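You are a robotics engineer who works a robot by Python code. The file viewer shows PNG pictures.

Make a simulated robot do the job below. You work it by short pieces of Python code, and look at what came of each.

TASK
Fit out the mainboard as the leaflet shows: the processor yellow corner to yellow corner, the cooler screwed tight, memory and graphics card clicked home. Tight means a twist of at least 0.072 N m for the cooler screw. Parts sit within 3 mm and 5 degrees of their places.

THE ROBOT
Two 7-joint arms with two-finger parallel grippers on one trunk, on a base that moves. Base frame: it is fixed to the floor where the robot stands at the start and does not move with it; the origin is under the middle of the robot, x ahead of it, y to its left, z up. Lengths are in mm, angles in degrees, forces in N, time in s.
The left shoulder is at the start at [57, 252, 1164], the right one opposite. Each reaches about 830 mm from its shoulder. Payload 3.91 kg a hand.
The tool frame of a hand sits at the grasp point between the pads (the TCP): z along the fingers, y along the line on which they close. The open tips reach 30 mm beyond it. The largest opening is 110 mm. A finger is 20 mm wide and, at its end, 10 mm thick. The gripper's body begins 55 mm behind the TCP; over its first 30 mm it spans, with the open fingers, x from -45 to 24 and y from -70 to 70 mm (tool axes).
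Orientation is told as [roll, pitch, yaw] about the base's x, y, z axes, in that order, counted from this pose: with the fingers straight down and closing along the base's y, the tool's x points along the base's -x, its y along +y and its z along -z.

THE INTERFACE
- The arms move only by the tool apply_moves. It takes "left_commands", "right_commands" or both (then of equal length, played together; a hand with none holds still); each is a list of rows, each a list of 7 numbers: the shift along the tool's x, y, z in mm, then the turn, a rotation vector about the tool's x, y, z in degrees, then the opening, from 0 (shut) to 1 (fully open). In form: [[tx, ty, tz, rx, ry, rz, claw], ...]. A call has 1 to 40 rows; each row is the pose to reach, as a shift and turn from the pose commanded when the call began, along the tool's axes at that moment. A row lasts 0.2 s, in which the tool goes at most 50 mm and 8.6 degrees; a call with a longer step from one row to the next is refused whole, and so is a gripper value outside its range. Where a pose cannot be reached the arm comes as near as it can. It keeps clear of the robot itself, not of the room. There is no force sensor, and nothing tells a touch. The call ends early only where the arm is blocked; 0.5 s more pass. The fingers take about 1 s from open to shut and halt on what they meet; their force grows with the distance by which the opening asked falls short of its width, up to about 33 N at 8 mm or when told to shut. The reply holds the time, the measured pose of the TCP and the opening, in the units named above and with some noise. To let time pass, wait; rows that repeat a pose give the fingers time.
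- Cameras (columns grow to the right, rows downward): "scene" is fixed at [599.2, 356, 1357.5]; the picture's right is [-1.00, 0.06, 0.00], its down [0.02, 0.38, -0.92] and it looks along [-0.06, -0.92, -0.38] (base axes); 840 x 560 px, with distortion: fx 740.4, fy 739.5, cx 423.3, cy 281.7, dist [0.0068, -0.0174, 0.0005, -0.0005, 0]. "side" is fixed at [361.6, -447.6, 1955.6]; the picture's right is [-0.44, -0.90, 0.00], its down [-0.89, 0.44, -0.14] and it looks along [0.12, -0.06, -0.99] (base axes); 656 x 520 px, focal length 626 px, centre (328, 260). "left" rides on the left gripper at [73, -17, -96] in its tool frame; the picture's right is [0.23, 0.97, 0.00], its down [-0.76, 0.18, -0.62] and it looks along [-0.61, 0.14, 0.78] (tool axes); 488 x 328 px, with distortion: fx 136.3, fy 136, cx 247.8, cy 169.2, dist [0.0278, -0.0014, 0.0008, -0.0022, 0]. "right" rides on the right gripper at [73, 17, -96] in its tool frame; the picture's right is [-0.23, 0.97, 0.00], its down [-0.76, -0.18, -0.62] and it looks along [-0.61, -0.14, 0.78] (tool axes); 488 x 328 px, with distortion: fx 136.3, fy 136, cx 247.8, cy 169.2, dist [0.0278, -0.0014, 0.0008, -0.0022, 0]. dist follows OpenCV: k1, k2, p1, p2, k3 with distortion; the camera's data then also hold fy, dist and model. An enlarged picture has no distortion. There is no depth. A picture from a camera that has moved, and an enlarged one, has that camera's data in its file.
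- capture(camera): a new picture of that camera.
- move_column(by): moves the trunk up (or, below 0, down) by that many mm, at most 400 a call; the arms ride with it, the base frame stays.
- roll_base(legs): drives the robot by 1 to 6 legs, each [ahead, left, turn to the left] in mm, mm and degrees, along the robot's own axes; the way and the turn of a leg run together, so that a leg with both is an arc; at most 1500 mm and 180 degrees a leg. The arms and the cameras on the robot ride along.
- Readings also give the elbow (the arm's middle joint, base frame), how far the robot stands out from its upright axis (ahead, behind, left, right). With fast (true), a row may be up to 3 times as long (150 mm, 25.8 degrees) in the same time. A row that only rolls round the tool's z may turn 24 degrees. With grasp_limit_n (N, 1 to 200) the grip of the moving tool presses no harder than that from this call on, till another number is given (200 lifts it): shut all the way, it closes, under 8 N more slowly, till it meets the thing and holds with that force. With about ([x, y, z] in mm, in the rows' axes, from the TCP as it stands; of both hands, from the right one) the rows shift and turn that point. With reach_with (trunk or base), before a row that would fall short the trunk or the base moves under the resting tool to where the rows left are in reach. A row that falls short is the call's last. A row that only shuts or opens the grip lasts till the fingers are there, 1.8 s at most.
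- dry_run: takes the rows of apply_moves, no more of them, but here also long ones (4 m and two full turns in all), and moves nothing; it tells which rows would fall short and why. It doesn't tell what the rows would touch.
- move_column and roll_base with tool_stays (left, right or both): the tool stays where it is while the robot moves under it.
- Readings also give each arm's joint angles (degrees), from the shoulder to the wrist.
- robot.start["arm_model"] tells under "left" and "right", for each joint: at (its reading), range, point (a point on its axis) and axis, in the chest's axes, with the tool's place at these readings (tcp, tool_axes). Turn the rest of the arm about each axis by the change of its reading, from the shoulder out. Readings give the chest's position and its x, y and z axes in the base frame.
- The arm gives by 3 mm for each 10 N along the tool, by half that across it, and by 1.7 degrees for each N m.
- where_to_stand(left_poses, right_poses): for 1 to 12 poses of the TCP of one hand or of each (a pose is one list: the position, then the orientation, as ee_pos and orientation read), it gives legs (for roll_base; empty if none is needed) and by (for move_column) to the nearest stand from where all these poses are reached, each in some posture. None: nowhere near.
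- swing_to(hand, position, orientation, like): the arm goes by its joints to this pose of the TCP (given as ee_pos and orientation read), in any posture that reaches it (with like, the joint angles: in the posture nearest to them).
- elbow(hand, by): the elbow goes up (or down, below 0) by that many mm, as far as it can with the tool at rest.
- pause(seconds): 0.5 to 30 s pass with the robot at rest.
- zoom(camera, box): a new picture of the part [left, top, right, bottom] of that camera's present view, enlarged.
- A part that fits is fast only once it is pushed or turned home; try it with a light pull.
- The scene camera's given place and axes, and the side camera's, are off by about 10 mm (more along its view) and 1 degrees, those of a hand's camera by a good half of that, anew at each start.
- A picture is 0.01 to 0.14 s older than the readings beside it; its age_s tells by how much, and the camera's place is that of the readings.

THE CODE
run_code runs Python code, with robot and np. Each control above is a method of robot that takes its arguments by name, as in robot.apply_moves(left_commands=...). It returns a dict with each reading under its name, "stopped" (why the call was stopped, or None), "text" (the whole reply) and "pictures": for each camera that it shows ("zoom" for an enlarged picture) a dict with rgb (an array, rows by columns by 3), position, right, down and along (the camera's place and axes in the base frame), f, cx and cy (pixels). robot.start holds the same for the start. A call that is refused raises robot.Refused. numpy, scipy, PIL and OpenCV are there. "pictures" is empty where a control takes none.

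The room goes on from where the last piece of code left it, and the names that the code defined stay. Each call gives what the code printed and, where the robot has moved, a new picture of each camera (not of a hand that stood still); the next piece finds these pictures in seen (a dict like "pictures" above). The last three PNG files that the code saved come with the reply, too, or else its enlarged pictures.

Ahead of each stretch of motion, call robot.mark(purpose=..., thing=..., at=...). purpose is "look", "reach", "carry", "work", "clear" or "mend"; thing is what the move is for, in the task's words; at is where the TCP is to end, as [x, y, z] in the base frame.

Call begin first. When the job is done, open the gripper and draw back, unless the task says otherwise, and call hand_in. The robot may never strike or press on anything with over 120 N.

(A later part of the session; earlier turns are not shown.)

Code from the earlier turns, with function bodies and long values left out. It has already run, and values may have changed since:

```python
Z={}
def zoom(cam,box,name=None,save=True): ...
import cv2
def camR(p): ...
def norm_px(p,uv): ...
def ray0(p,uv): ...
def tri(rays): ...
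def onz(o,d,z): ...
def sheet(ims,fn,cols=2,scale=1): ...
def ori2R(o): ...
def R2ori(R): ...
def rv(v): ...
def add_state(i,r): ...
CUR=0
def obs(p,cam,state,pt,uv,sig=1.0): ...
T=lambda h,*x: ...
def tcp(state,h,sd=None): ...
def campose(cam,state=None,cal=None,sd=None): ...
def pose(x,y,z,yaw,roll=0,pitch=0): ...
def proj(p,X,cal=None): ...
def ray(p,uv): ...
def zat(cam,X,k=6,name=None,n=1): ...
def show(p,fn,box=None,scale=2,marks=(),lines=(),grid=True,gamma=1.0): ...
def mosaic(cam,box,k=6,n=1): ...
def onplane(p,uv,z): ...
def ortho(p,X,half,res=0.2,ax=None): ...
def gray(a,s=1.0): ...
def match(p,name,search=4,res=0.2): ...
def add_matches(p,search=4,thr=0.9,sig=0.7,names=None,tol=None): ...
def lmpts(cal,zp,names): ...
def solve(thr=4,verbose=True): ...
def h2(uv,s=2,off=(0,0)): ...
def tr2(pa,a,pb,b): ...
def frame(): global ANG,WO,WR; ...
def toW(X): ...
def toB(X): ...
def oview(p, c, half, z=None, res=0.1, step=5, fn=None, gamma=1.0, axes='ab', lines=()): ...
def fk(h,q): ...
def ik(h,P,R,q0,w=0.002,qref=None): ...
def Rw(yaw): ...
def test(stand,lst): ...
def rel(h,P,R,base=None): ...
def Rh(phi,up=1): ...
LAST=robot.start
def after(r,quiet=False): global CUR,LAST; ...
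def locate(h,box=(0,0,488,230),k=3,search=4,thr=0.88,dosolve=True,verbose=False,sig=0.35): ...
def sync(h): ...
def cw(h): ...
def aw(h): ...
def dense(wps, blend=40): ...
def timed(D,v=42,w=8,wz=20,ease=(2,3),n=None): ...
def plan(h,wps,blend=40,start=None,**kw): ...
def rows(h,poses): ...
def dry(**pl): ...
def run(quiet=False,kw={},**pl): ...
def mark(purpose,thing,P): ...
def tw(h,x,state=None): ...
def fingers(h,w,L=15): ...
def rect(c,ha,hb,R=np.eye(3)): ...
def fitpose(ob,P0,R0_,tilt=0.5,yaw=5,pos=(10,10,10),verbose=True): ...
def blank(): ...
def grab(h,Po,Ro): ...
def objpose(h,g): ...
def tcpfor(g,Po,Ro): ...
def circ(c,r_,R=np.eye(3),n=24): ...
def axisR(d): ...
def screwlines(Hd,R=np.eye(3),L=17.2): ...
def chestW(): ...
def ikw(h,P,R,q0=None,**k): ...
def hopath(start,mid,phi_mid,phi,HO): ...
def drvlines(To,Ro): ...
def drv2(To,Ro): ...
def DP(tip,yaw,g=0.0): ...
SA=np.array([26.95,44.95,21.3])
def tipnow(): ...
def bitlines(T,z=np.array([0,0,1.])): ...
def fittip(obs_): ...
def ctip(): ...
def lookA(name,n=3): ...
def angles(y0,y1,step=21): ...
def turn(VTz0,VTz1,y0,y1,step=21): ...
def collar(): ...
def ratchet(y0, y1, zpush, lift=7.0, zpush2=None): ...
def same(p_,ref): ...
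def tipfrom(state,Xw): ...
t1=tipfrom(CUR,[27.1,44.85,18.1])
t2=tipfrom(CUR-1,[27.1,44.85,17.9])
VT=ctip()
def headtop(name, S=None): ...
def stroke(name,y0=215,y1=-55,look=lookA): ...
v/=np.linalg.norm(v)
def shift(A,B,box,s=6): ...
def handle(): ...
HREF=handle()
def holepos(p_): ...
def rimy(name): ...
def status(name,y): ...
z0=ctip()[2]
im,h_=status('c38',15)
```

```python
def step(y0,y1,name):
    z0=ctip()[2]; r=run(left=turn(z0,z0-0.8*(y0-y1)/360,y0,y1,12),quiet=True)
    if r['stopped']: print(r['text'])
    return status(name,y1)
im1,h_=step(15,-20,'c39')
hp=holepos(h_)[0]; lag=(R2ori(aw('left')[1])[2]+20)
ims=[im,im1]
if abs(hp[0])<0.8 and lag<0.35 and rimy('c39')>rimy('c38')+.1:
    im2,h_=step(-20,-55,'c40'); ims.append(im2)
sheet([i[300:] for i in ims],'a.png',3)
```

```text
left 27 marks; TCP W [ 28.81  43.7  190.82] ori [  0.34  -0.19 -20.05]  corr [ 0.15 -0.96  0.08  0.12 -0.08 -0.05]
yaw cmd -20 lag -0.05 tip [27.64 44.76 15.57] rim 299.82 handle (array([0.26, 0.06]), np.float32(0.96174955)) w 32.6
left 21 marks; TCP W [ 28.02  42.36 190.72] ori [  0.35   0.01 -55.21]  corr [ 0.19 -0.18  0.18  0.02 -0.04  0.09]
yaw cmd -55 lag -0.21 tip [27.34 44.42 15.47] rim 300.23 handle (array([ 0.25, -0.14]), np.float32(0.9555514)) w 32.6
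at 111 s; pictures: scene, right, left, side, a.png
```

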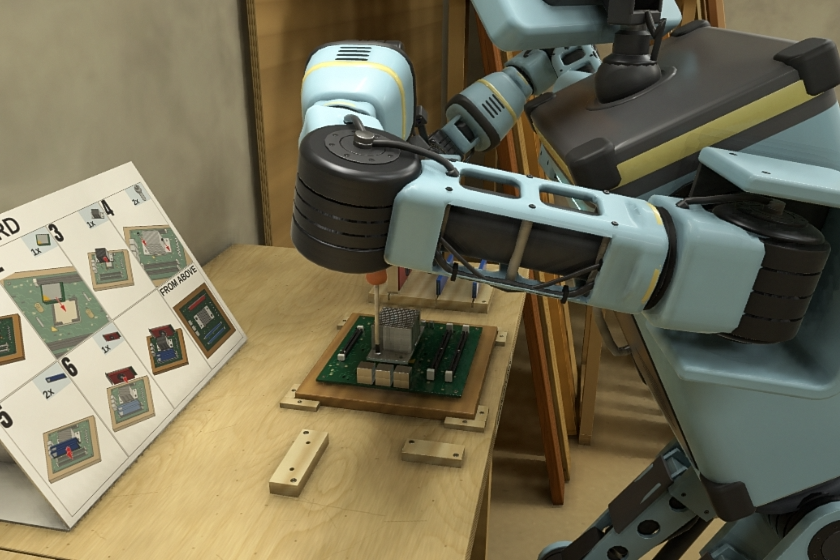

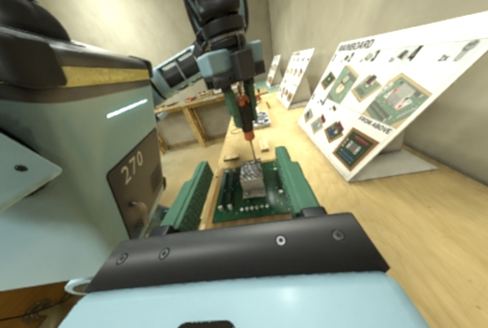

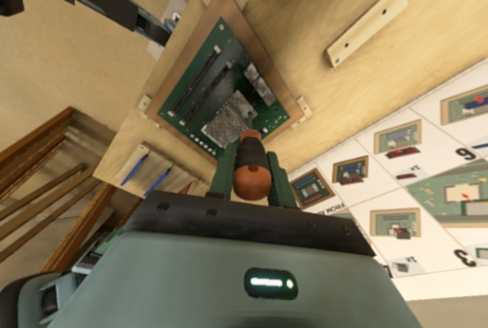

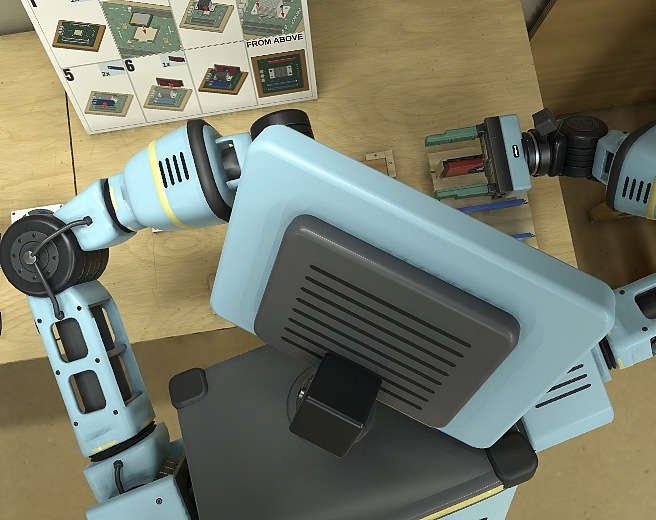

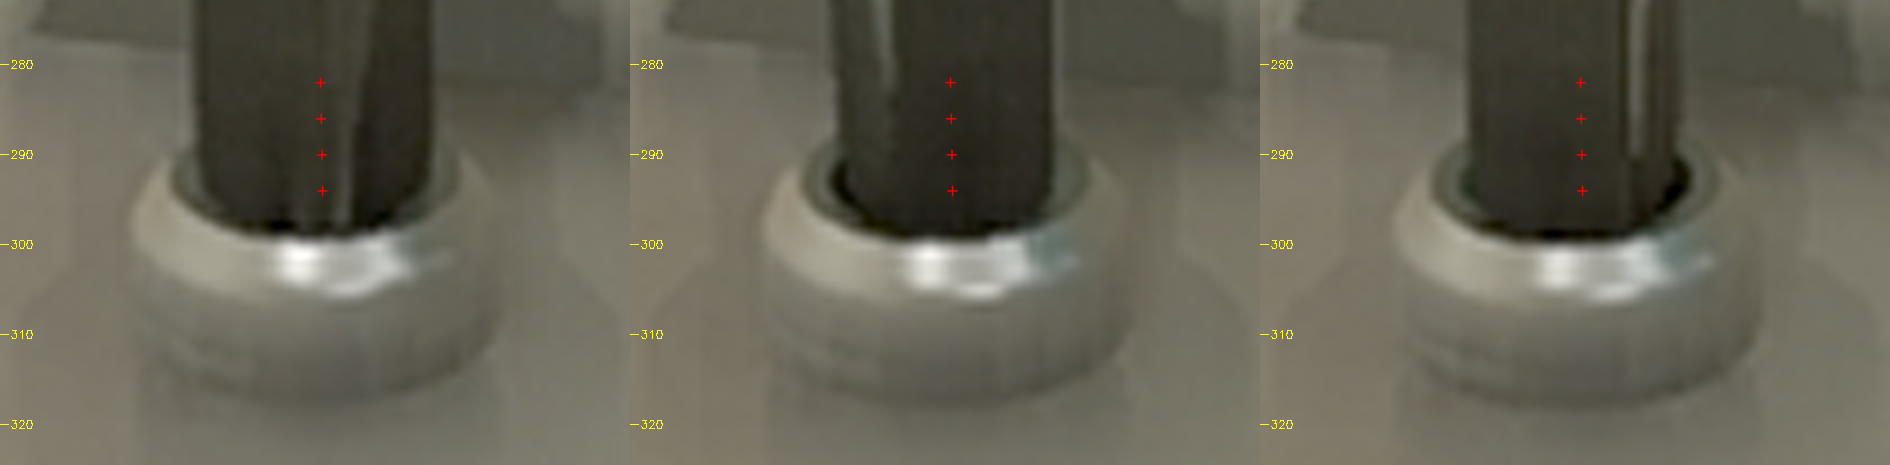

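```python
z0=ctip()[2]
r=run(left=ratchet(-55,125,z0-1.0))
im0,h_=status('c41',125)
im1,h_=step(125,100,'c42')
ims=[im0,im1]
sheet([i[300:] for i in ims],'a.png',3)
```

```text
left 14 rows; W [ 25.84  45.64 190.64] ori [  0.   -0.2 125. ] minus cmd [-0.19 -1.24  3.43] [0.16 0.11 0.  ] w 32.6 q [140.0, 6.0, -92.0, 98.0, -67.0, 87.0, 24.0] t 113.7
left 19 marks; TCP W [ 25.86  46.23 190.87] ori [  0.01  -0.26 124.93]  corr [ 0.2   0.54  0.24  0.05  0.03 -0.07]
yaw cmd 125 lag -0.07 tip [26.91 45.43 15.61] rim 300.23 handle (array([ 0.44, -0.44]), np.float32(0.948939)) w 32.6
left 18 marks; TCP W [ 26.55  46.37 190.79] ori [  0.03  -0.34 100.22]  corr [ 0.69 -0.62  0.96 -0.06  0.04  0.02]
yaw cmd 100 lag 0.22 tip [27.06 45.44 15.53] rim 300.47 handle (array([ 1.06, -0.09]), np.float32(0.9325182)) w 32.6
at 115 s; pictures: scene, left, side, a.png
```

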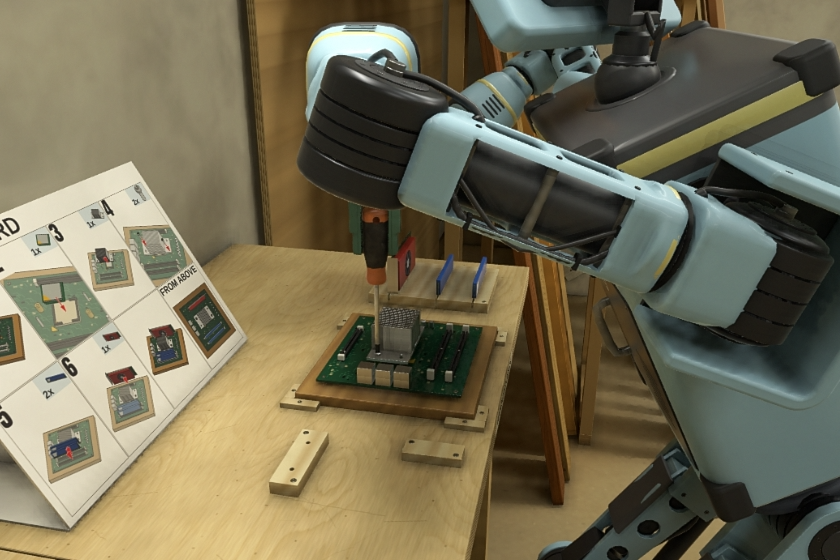

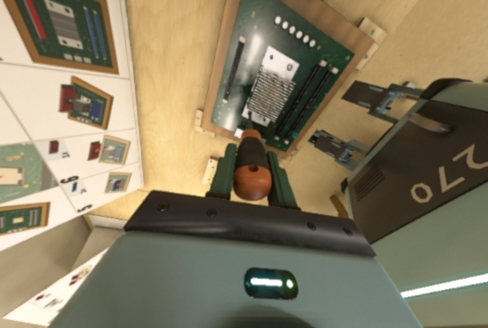

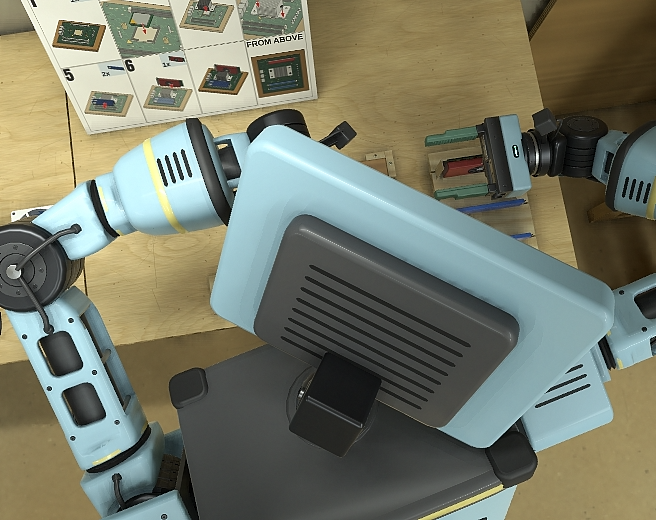

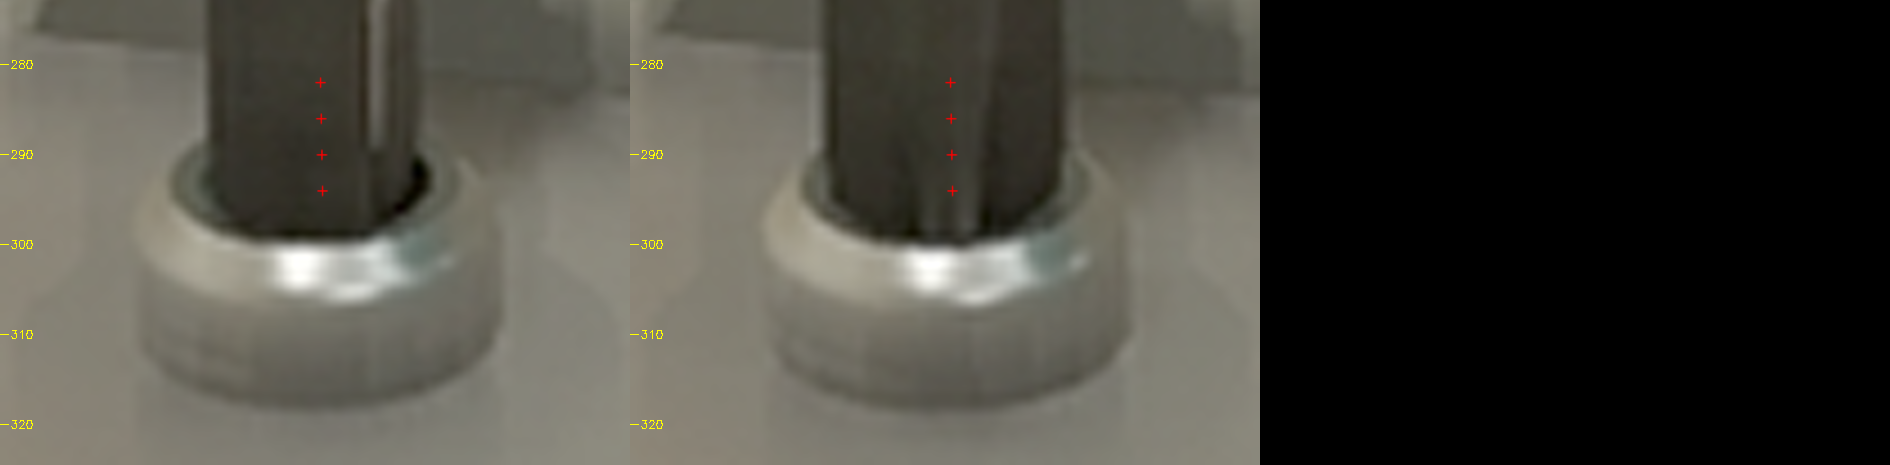

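```python
im2,h_=step(100,80,'c43'); print(LAST['left_orientation'],LAST['left_joint angles'])
sheet([i[300:] for i in (im1,im2)],'a.png',2)
```

```text
left 23 marks; TCP W [ 26.84  46.66 190.97] ori [-0.08 -0.27 80.2 ]  corr [ 0.05  1.55  0.34 -0.02  0.03  0.1 ]
yaw cmd 80 lag 0.20 tip [27.3  45.34 15.72] rim 300.54 handle (array([ 1.09, -0.06]), np.float32(0.9251062)) w 32.6
[-0.1, -0.3, 62.6] [136.4, 6.1, -88.0, 98.3, -70.5, 91.4, -19.5]
at 116 s; pictures: scene, left, side, a.png
```

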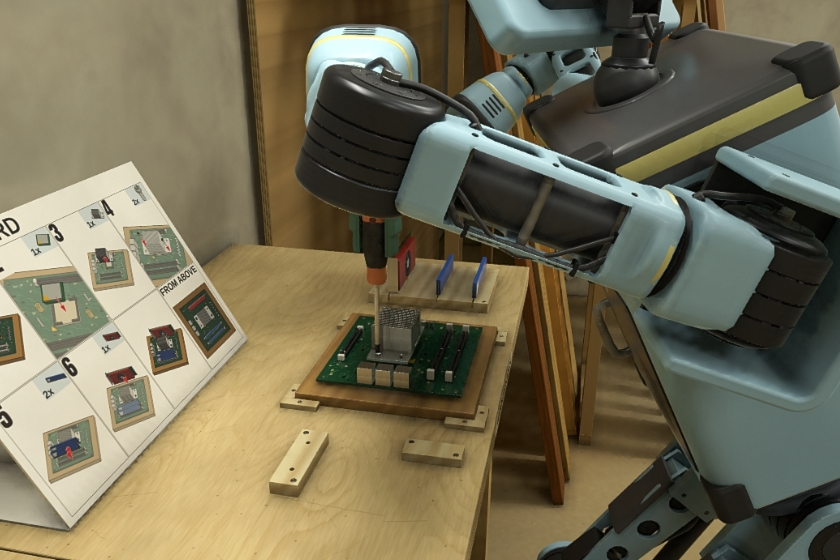

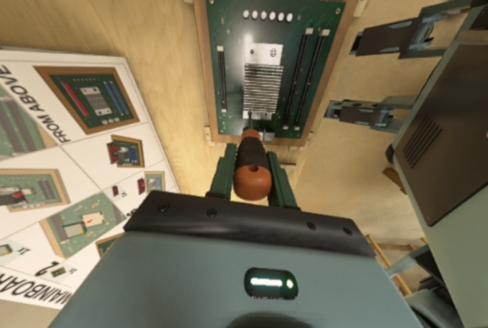

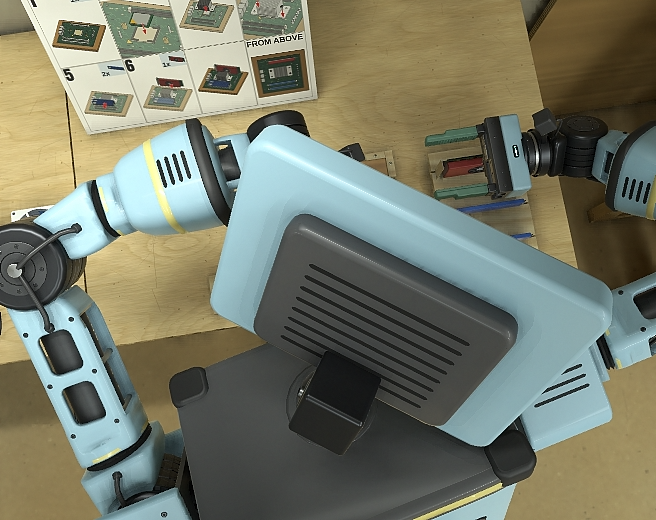

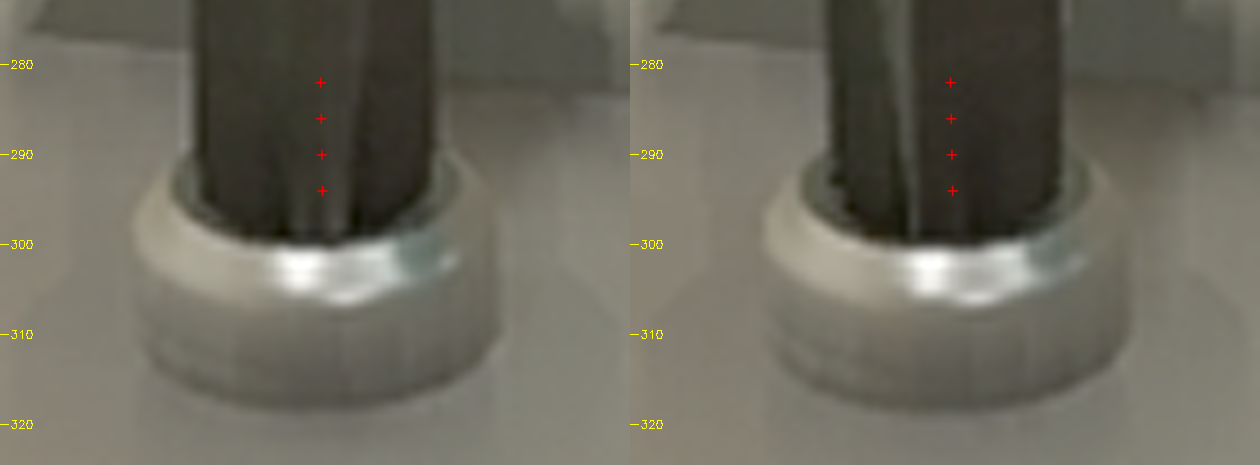

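```python
def bity(name):
    b=Z[name]; g=b['rgb'][:,413:423].astype(float).mean((1,2)); d=np.diff(g[228:262]); k=np.argmin(d)
    return 228+k+.5+0.5*(d[k-1]-d[k+1])/(d[k-1]-2*d[k]+d[k+1])
for n_ in ('c31','c32','c33','c34_0','c34_1','c35','c36','c37','c38','c39','c40','c41','c42','c43'): print(n_,round(bity(n_),2),round(rimy(n_),2),round(rimy(n_)-bity(n_),2))
sheet([show(Z[n_],None,box=(392,275,446,325),scale=11,gamma=.6) for n_ in('c41','c42','c43')],'a.png',3)
```

```text
c31 234.77 288.34 53.57
c32 237.46 290.51 53.05
c33 237.18 290.42 53.24
c34_0 239.62 292.78 53.16
c34_1 242.0 295.25 53.25
c35 242.09 295.24 53.15
c36 244.49 297.55 53.06
c37 244.2 297.5 53.3
c38 246.62 299.57 52.96
c39 246.84 299.82 52.97
c40 247.13 300.23 53.1
c41 247.13 300.23 53.09
c42 247.45 300.47 53.02
c43 247.62 300.54 52.92
at 116 s; pictures: a.png
```

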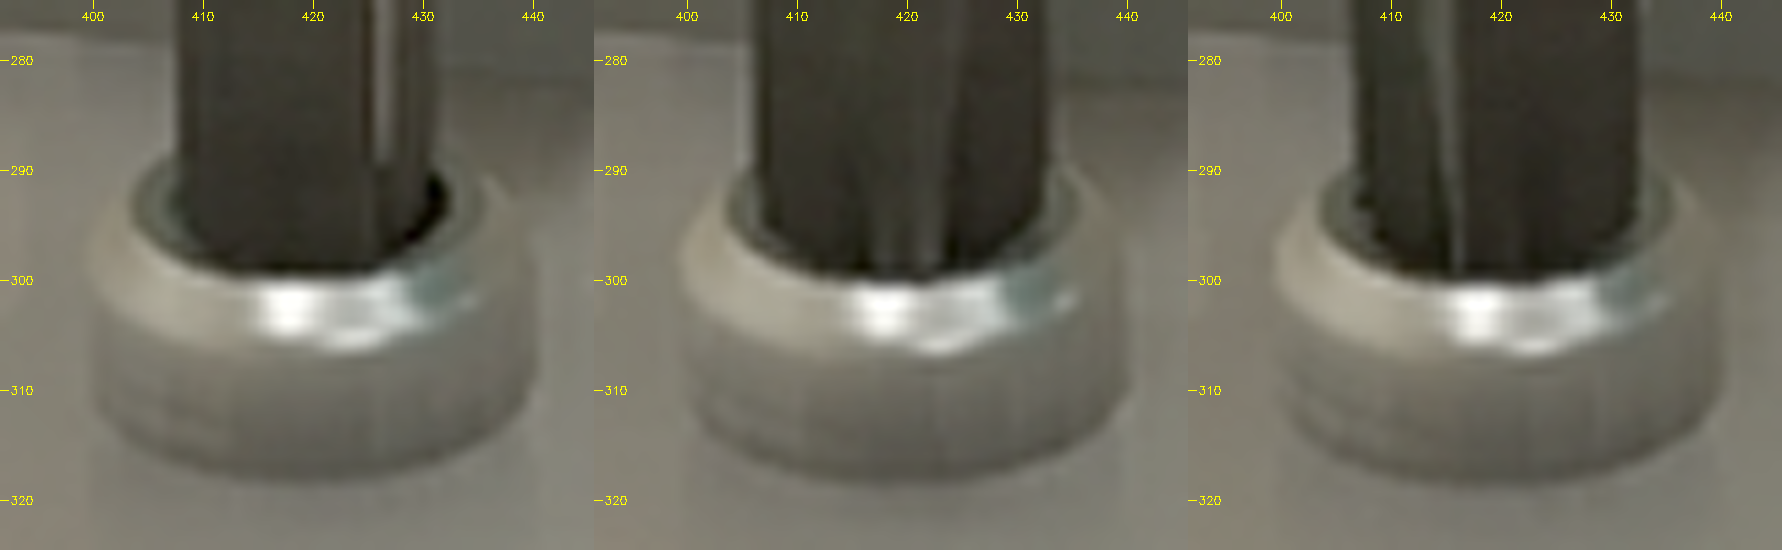

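```python
y=80;k=44;ims=[]
while y>-25:
    im,h_=step(y,y-25,'c%d'%k); y-=25; ims.append(im)
    lag=(R2ori(aw('left')[1])[2]-y); hp=holepos(h_)[0]; dz=bity('c%d'%k)-bity('c%d'%(k-1)); print('   bit moved %.2f px'%dz,LAST['left_orientation'])
    k+=1
    if lag>0.45 or abs(hp[0])>2 or dz<0.03: break
print(y,k)
sheet([i[300:] for i in ims[-3:]],'a.png',3)
```

```text
left 28 marks; TCP W [ 28.18  46.21 190.79] ori [ 0.17 -0.26 55.1 ]  corr [-0.3  -0.58  0.15  0.03  0.07  0.  ]
yaw cmd 55 lag 0.10 tip [27.41 45.23 15.53] rim 300.67 handle (array([ 0.96, -0.1 ]), np.float32(0.9245451)) w 32.6
   bit moved 0.14 px [0.1, -0.3, 37.6]
left 31 marks; TCP W [ 28.83  45.72 190.61] ori [ 0.2  -0.21 30.09]  corr [-0.41 -0.33 -0.33  0.02 -0.1  -0.01]
yaw cmd 30 lag 0.09 tip [27.53 45.15 15.35] rim 301.01 handle (array([ 0.53, -0.  ]), np.float32(0.93204236)) w 32.6
   bit moved 0.08 px [0.2, -0.1, 12.6]
left 29 marks; TCP W [ 29.17  44.93 190.47] ori [ 0.18 -0.16  5.25]  corr [-0.53  0.68 -1.46  0.07 -0.07 -0.05]
yaw cmd 5 lag 0.25 tip [27.6  44.9  15.21] rim 301.30 handle (array([ 0.27, -0.  ]), np.float32(0.9441898)) w 32.6
   bit moved 0.31 px [0.1, -0.1, -12.2]
left 29 marks; TCP W [ 29.19  43.82 190.44] ori [  0.24  -0.08 -19.96]  corr [ 0.33  0.7   0.52 -0.04  0.05  0.04]
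yaw cmd -20 lag 0.04 tip [27.6  44.7  15.19] rim 301.30 handle (array([ 0.28, -0.04]), np.float32(0.96069473)) w 32.6
   bit moved 0.14 px [0.3, -0.1, -37.5]
left 22 marks; TCP W [ 28.89  42.46 190.41] ori [  0.28   0.12 -44.61]  corr [-0.44 -0.39  0.09  0.1   0.07 -0.11]
yaw cmd -45 lag 0.39 tip [27.47 44.46 15.16] rim 301.32 handle (array([ 0.3 , -0.23]), np.float32(0.95376337)) w 32.6
   bit moved -0.25 px [0.3, 0.0, -62.0]
-45 49
at 122 s; pictures: scene, right, left, side, a.png
```

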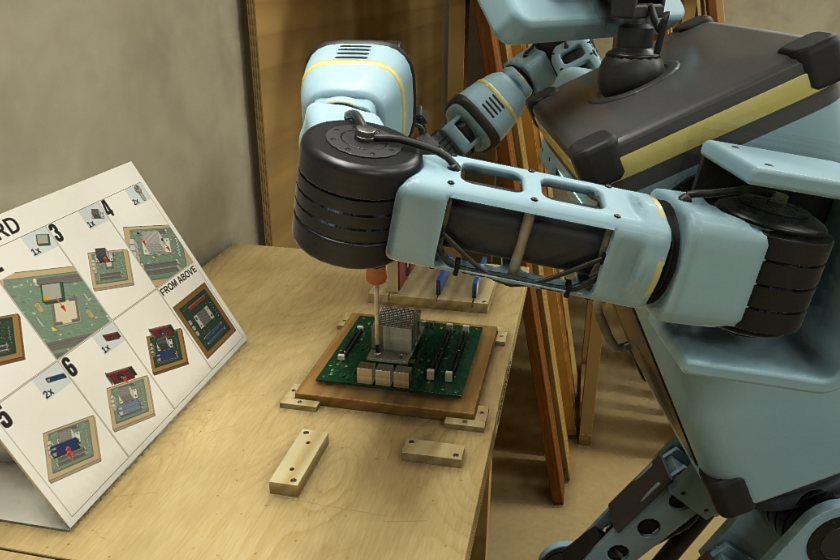

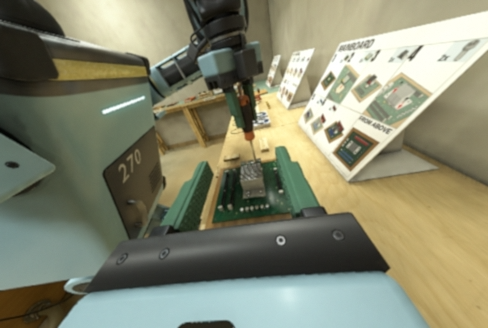

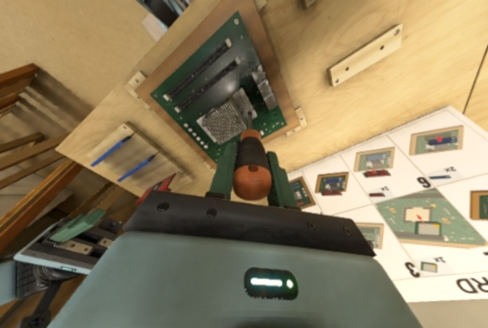

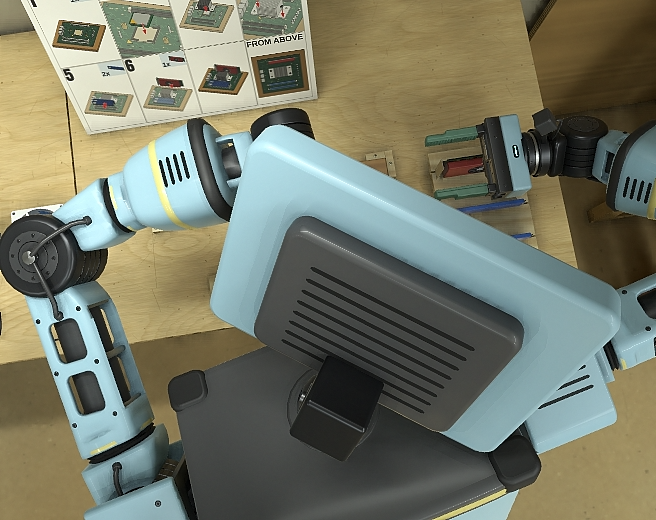

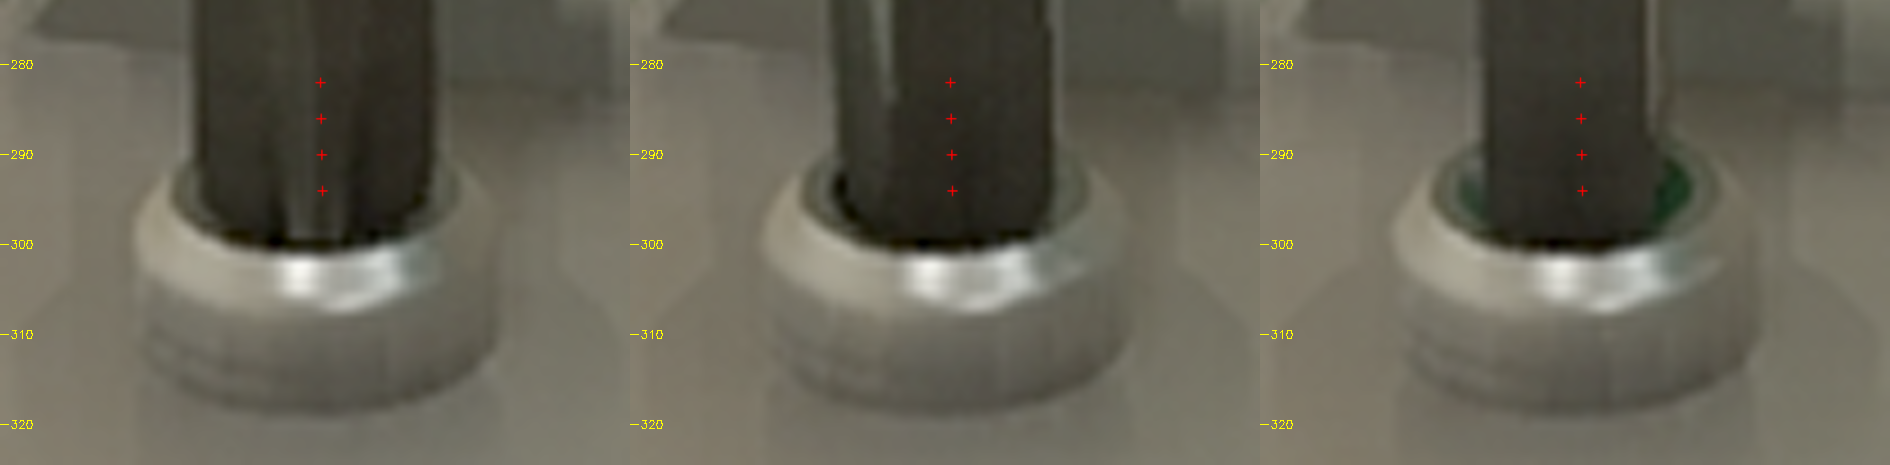

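```python
im2,h_=step(-45,-57,'c49'); print(LAST['left_orientation'],LAST['left_joint angles'],bity('c49')-bity('c48'))
a=zat('left',toB(SA+[0,0,-3]),6,'l49',4)
sheet([ims[-1][300:],im2[300:],show(a,None,box=(220,140,270,190),scale=9)],'a.png',3)
```

```text
left 24 marks; TCP W [ 28.69  42.59 190.43] ori [  0.1    0.09 -56.75]  corr [-0.67 -0.11  0.1   0.09  0.02  0.05]
yaw cmd -57 lag 0.25 tip [27.3  44.45 15.18] rim 301.31 handle (array([ 0.29, -0.18]), np.float32(0.95575)) w 32.6
[0.1, 0.0, -74.3] [124.5, 4.4, -78.2, 97.5, -79.8, 101.2, -154.1] 0.11905252107780484
at 123 s; pictures: scene, left, side, a.png
```

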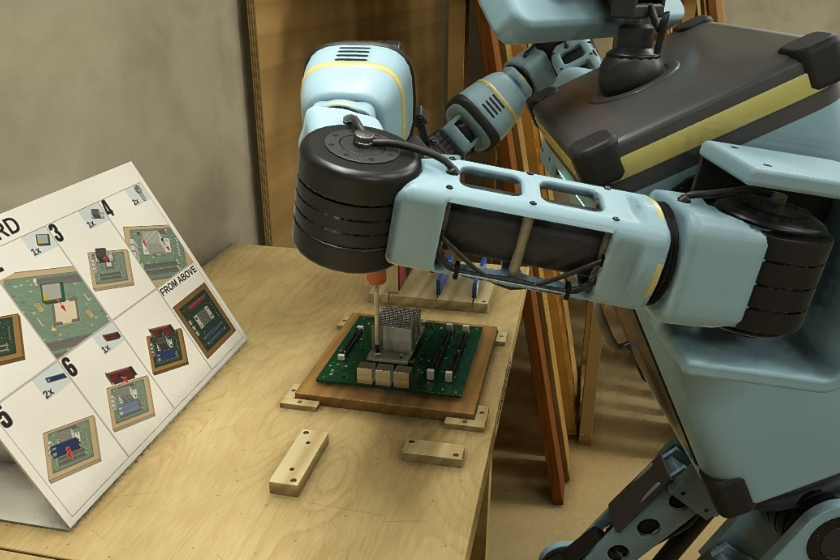

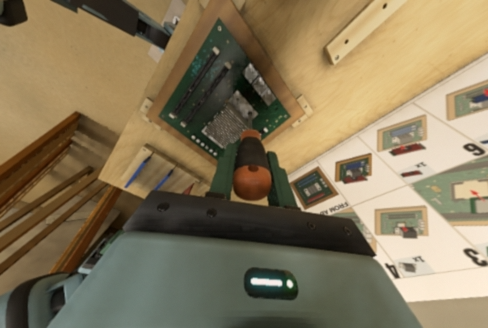

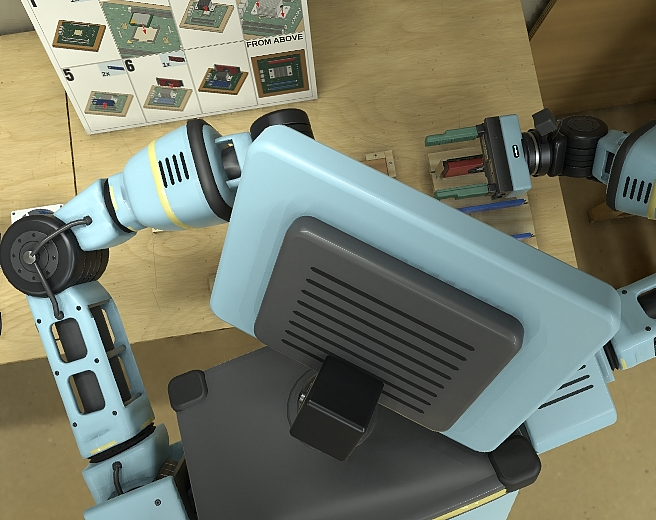

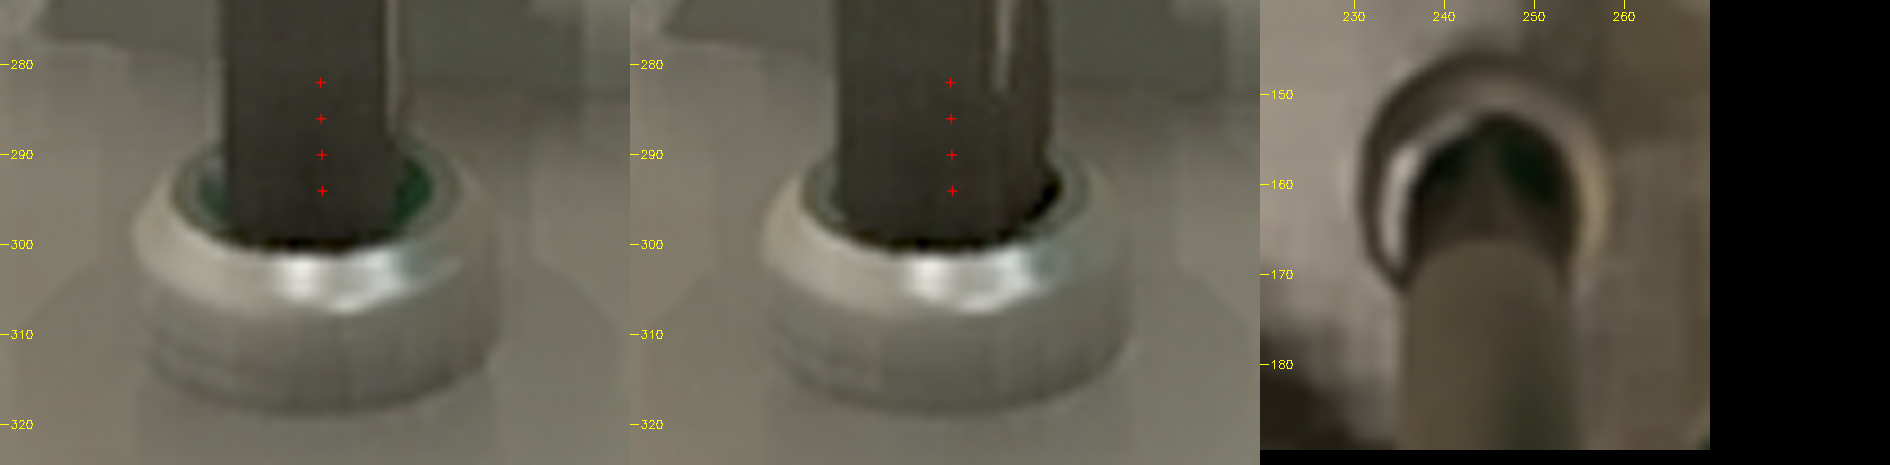

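```python
z0=ctip()[2]; ZPUSH=z0
r=run(left=[DP([VT[0],VT[1],z0+dz],-57) for dz in(4,8.5,9)])
im2,h_=status('c50',-57); print(LAST['left_orientation'],LAST['left_joint angles'])
a=zat('left',toB(SA+[0,0,-3]),6,'l50',4)
sheet([im2[200:],oview(Z['c50'],SA+[0,0,-3.2],7,res=.025,step=0,gamma=.7),oview(a,SA+[0,0,-3.2],7,res=.025,step=0,gamma=.7)],'a.png',3)
```

```text
left 3 rows; W [ 28.23  41.62 195.23] ori [  0.2  -0.1 -57.1] minus cmd [-0.82 -2.37 -0.56] [ 0.02 -0.22 -0.1 ] w 32.6 q [125.0, 4.0, -78.0, 97.0, -80.0, 102.0, -154.0] t 123.6
left 24 marks; TCP W [ 29.02  42.68 195.65] ori [  0.24  -0.01 -57.11]  corr [ 1.04  0.76  0.44  0.1  -0.01 -0.01]
yaw cmd -57 lag -0.11 tip [28.17 44.52 20.4 ] rim 301.15 handle (array([ 0.32, -0.19]), np.float32(0.9578284)) w 32.6
[0.2, -0.1, -74.6] [124.9, 4.3, -77.7, 97.3, -79.6, 101.7, -154.4]
at 124 s; pictures: scene, left, side, a.png
```

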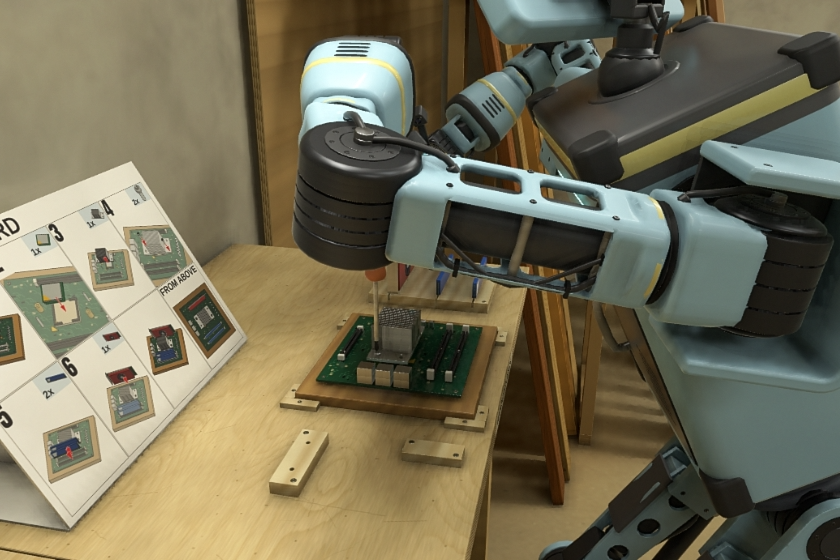

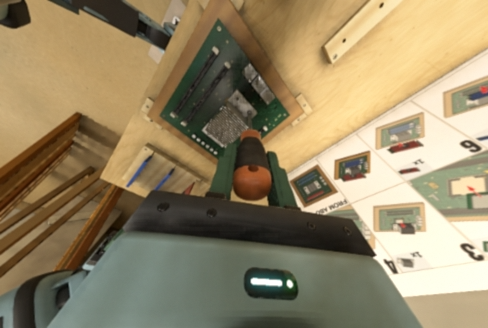

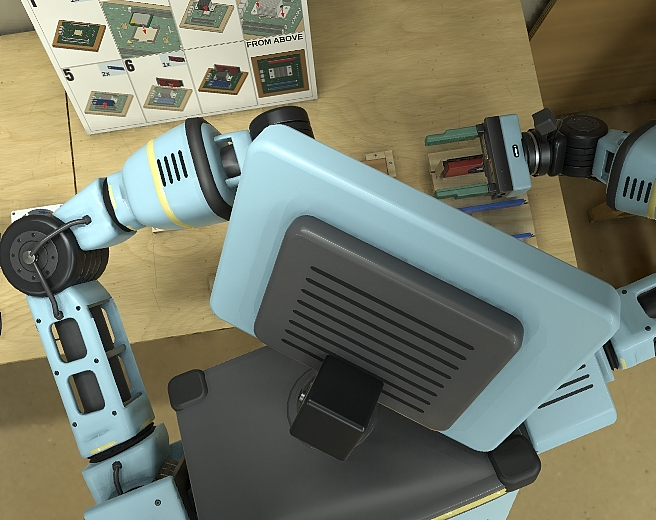

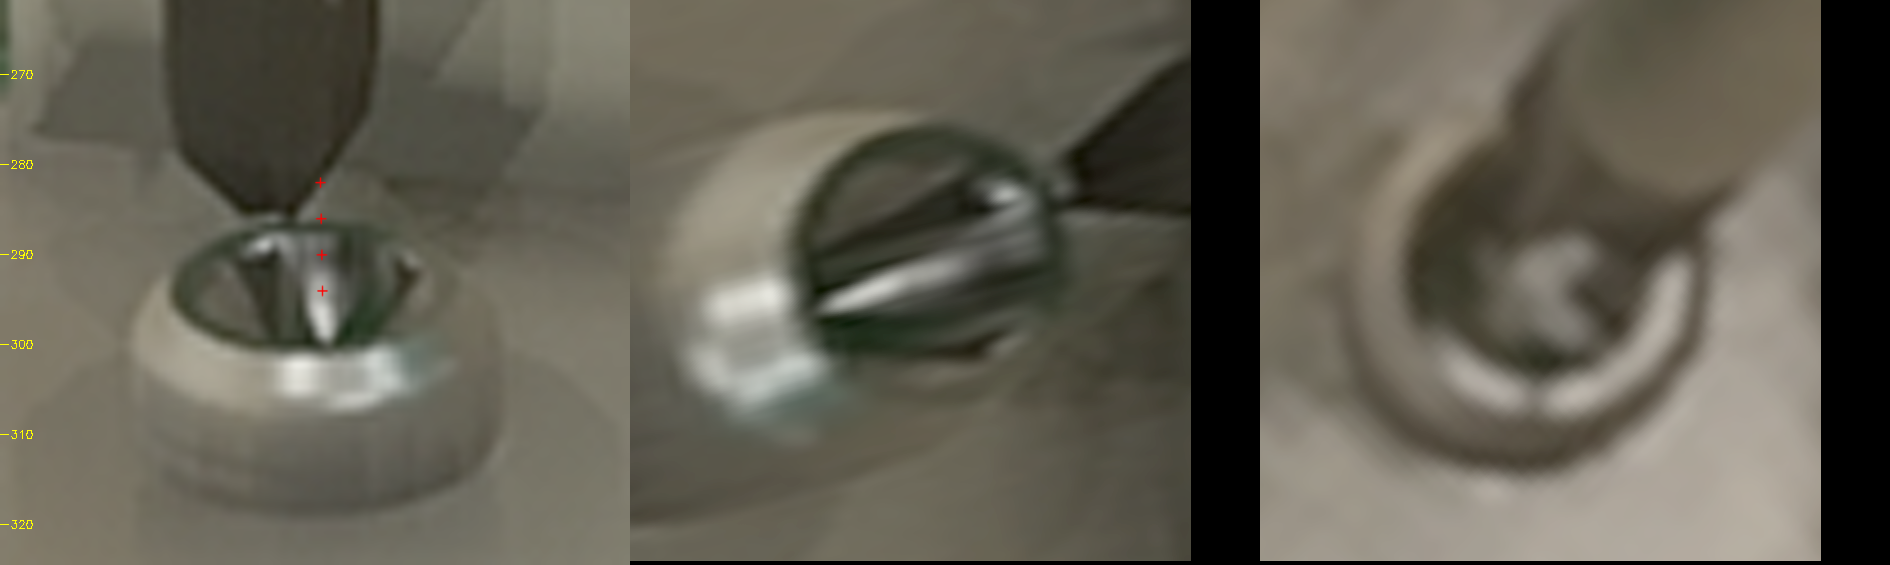

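```python
zt=ctip()[2]
p=turn(zt,zt-1.5,-57,123,23.5)+[DP([VT[0],VT[1],zt-1.5+(ZPUSH-zt+1.5)*f],123) for f in(.35,.75,1)]
r=run(left=p)
im0,h_=status('c51',123);print(bity('c51'),LAST['left_joint angles'])
ims=[im0];y=123;k=52
for i in range(2):
    im,h_=step(y,y-20,'c%d'%k); y-=20; ims.append(im)
    lag=(R2ori(aw('left')[1])[2]-y); hp=holepos(h_)[0]; dz=bity('c%d'%k)-bity('c51'); print('   bit moved %.2f px'%dz,LAST['left_orientation'],LAST['left_joint angles'])
    k+=1
    if lag>0.6 or abs(hp[0])>3 or dz<-1: break
sheet([i[300:] for i in ims[-3:]],'a.png',3)
```

```text
left 12 rows; W [ 26.94  46.47 190.01] ori [  0.   -0.4 123.2] minus cmd [ 0.86 -0.46  3.23] [0.34 0.22 0.2 ] w 32.6 q [136.0, 6.0, -91.0, 98.0, -70.0, 88.0, 22.0] t 126.4
left 20 marks; TCP W [ 26.26  45.66 190.52] ori [ -0.03  -0.47 123.15]  corr [-0.89 -0.54  0.51  0.08 -0.01 -0.05]
yaw cmd 123 lag 0.15 tip [27.04 45.45 15.26] rim 301.35 handle (array([ 0.58, -0.39]), np.float32(0.9518287)) w 32.6
248.14265129682997 [136.2, 5.8, -91.3, 98.1, -69.5, 88.5, 22.5]
left 18 marks; TCP W [ 26.68  46.27 190.58] ori [  0.04  -0.36 103.32]  corr [-0.7  -0.58  0.57 -0.13  0.05  0.02]
yaw cmd 103 lag 0.32 tip [27.19 45.43 15.32] rim 301.35 handle (array([ 1.09, -0.23]), np.float32(0.9365427)) w 32.6
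   bit moved -0.00 px [0.0, -0.5, 85.8] [134.2, 6.0, -89.2, 98.3, -71.4, 90.4, 3.4]
left 19 marks; TCP W [ 26.66  46.56 190.65] ori [-0.13 -0.3  83.51]  corr [-0.32  0.01 -0.16  0.07  0.16  0.11]
yaw cmd 83 lag 0.51 tip [27.36 45.33 15.39] rim 301.34 handle (array([ 1.15, -0.17]), np.float32(0.9288022)) w 32.6
   bit moved 0.16 px [-0.3, -0.3, 65.9] [133.1, 6.1, -88.0, 98.6, -72.6, 91.4, -15.9]
at 128 s; pictures: scene, right, left, side, a.png
```

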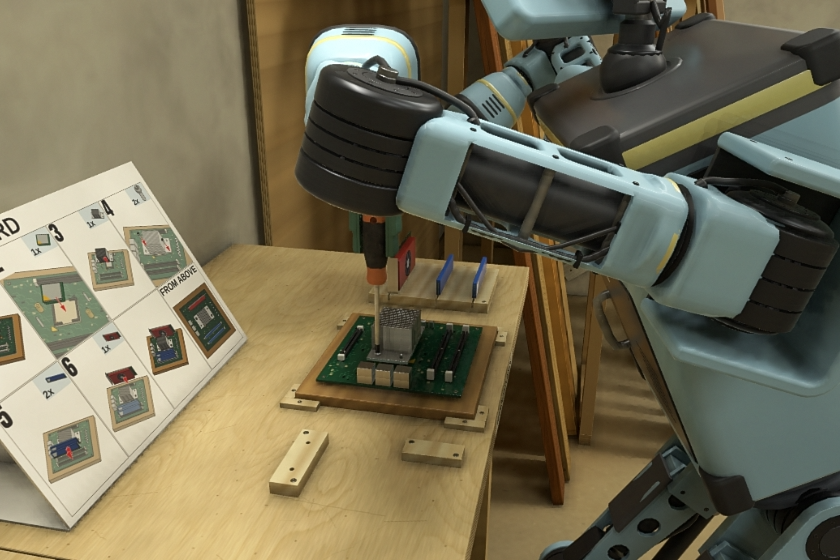

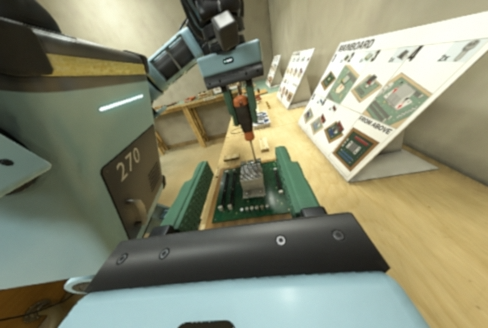

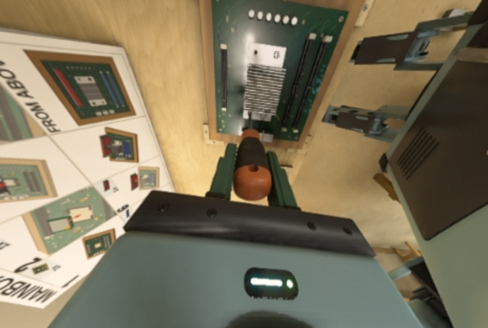

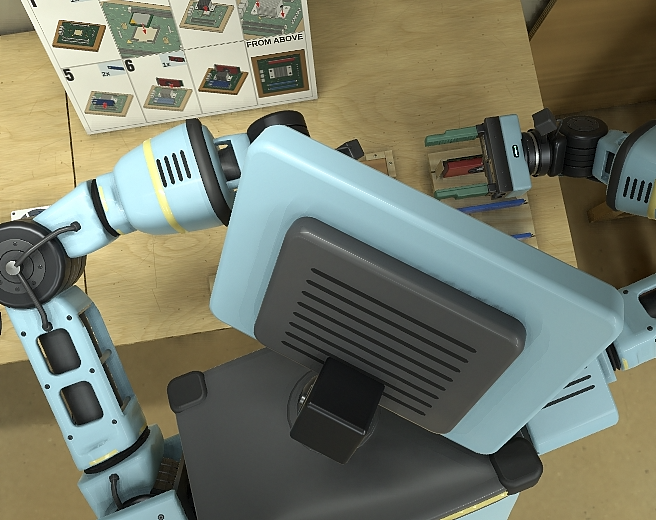

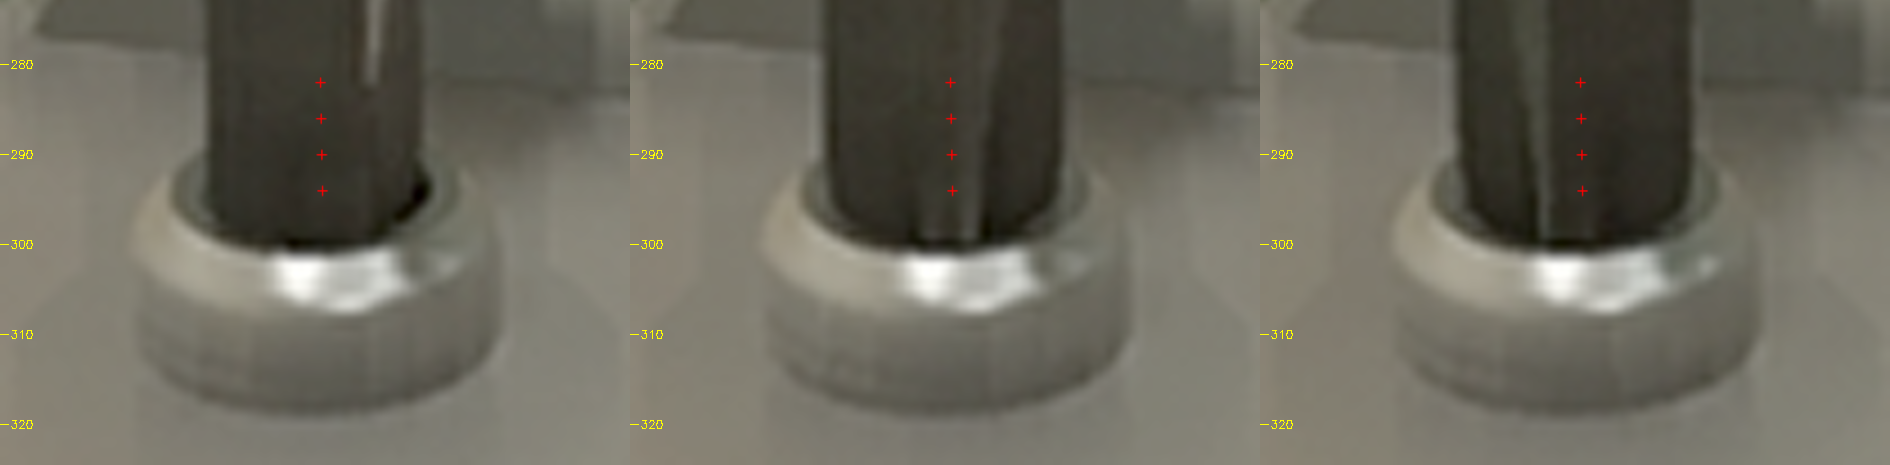

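```python
im,h_=step(83,63,'c54'); print('   bit moved %.2f px'%(bity('c54')-bity('c51')),LAST['left_orientation'],LAST['left_joint angles'])
sheet([i[300:] for i in (ims[-1],im)],'a.png',2)
```

```text
left 27 marks; TCP W [ 27.12  47.16 190.64] ori [-0.22 -0.16 63.3 ]  corr [ 0.5  -1.54  0.63 -0.05  0.01 -0.29]
yaw cmd 63 lag 0.30 tip [27.42 45.26 15.39] rim 301.35 handle (array([ 1.  , -0.23]), np.float32(0.9278056)) w 32.6
   bit moved 0.39 px [-0.2, -0.2, 46.1] [131.2, 6.2, -86.1, 98.7, -74.2, 93.1, -35.4]
at 129 s; pictures: scene, left, side, a.png
```

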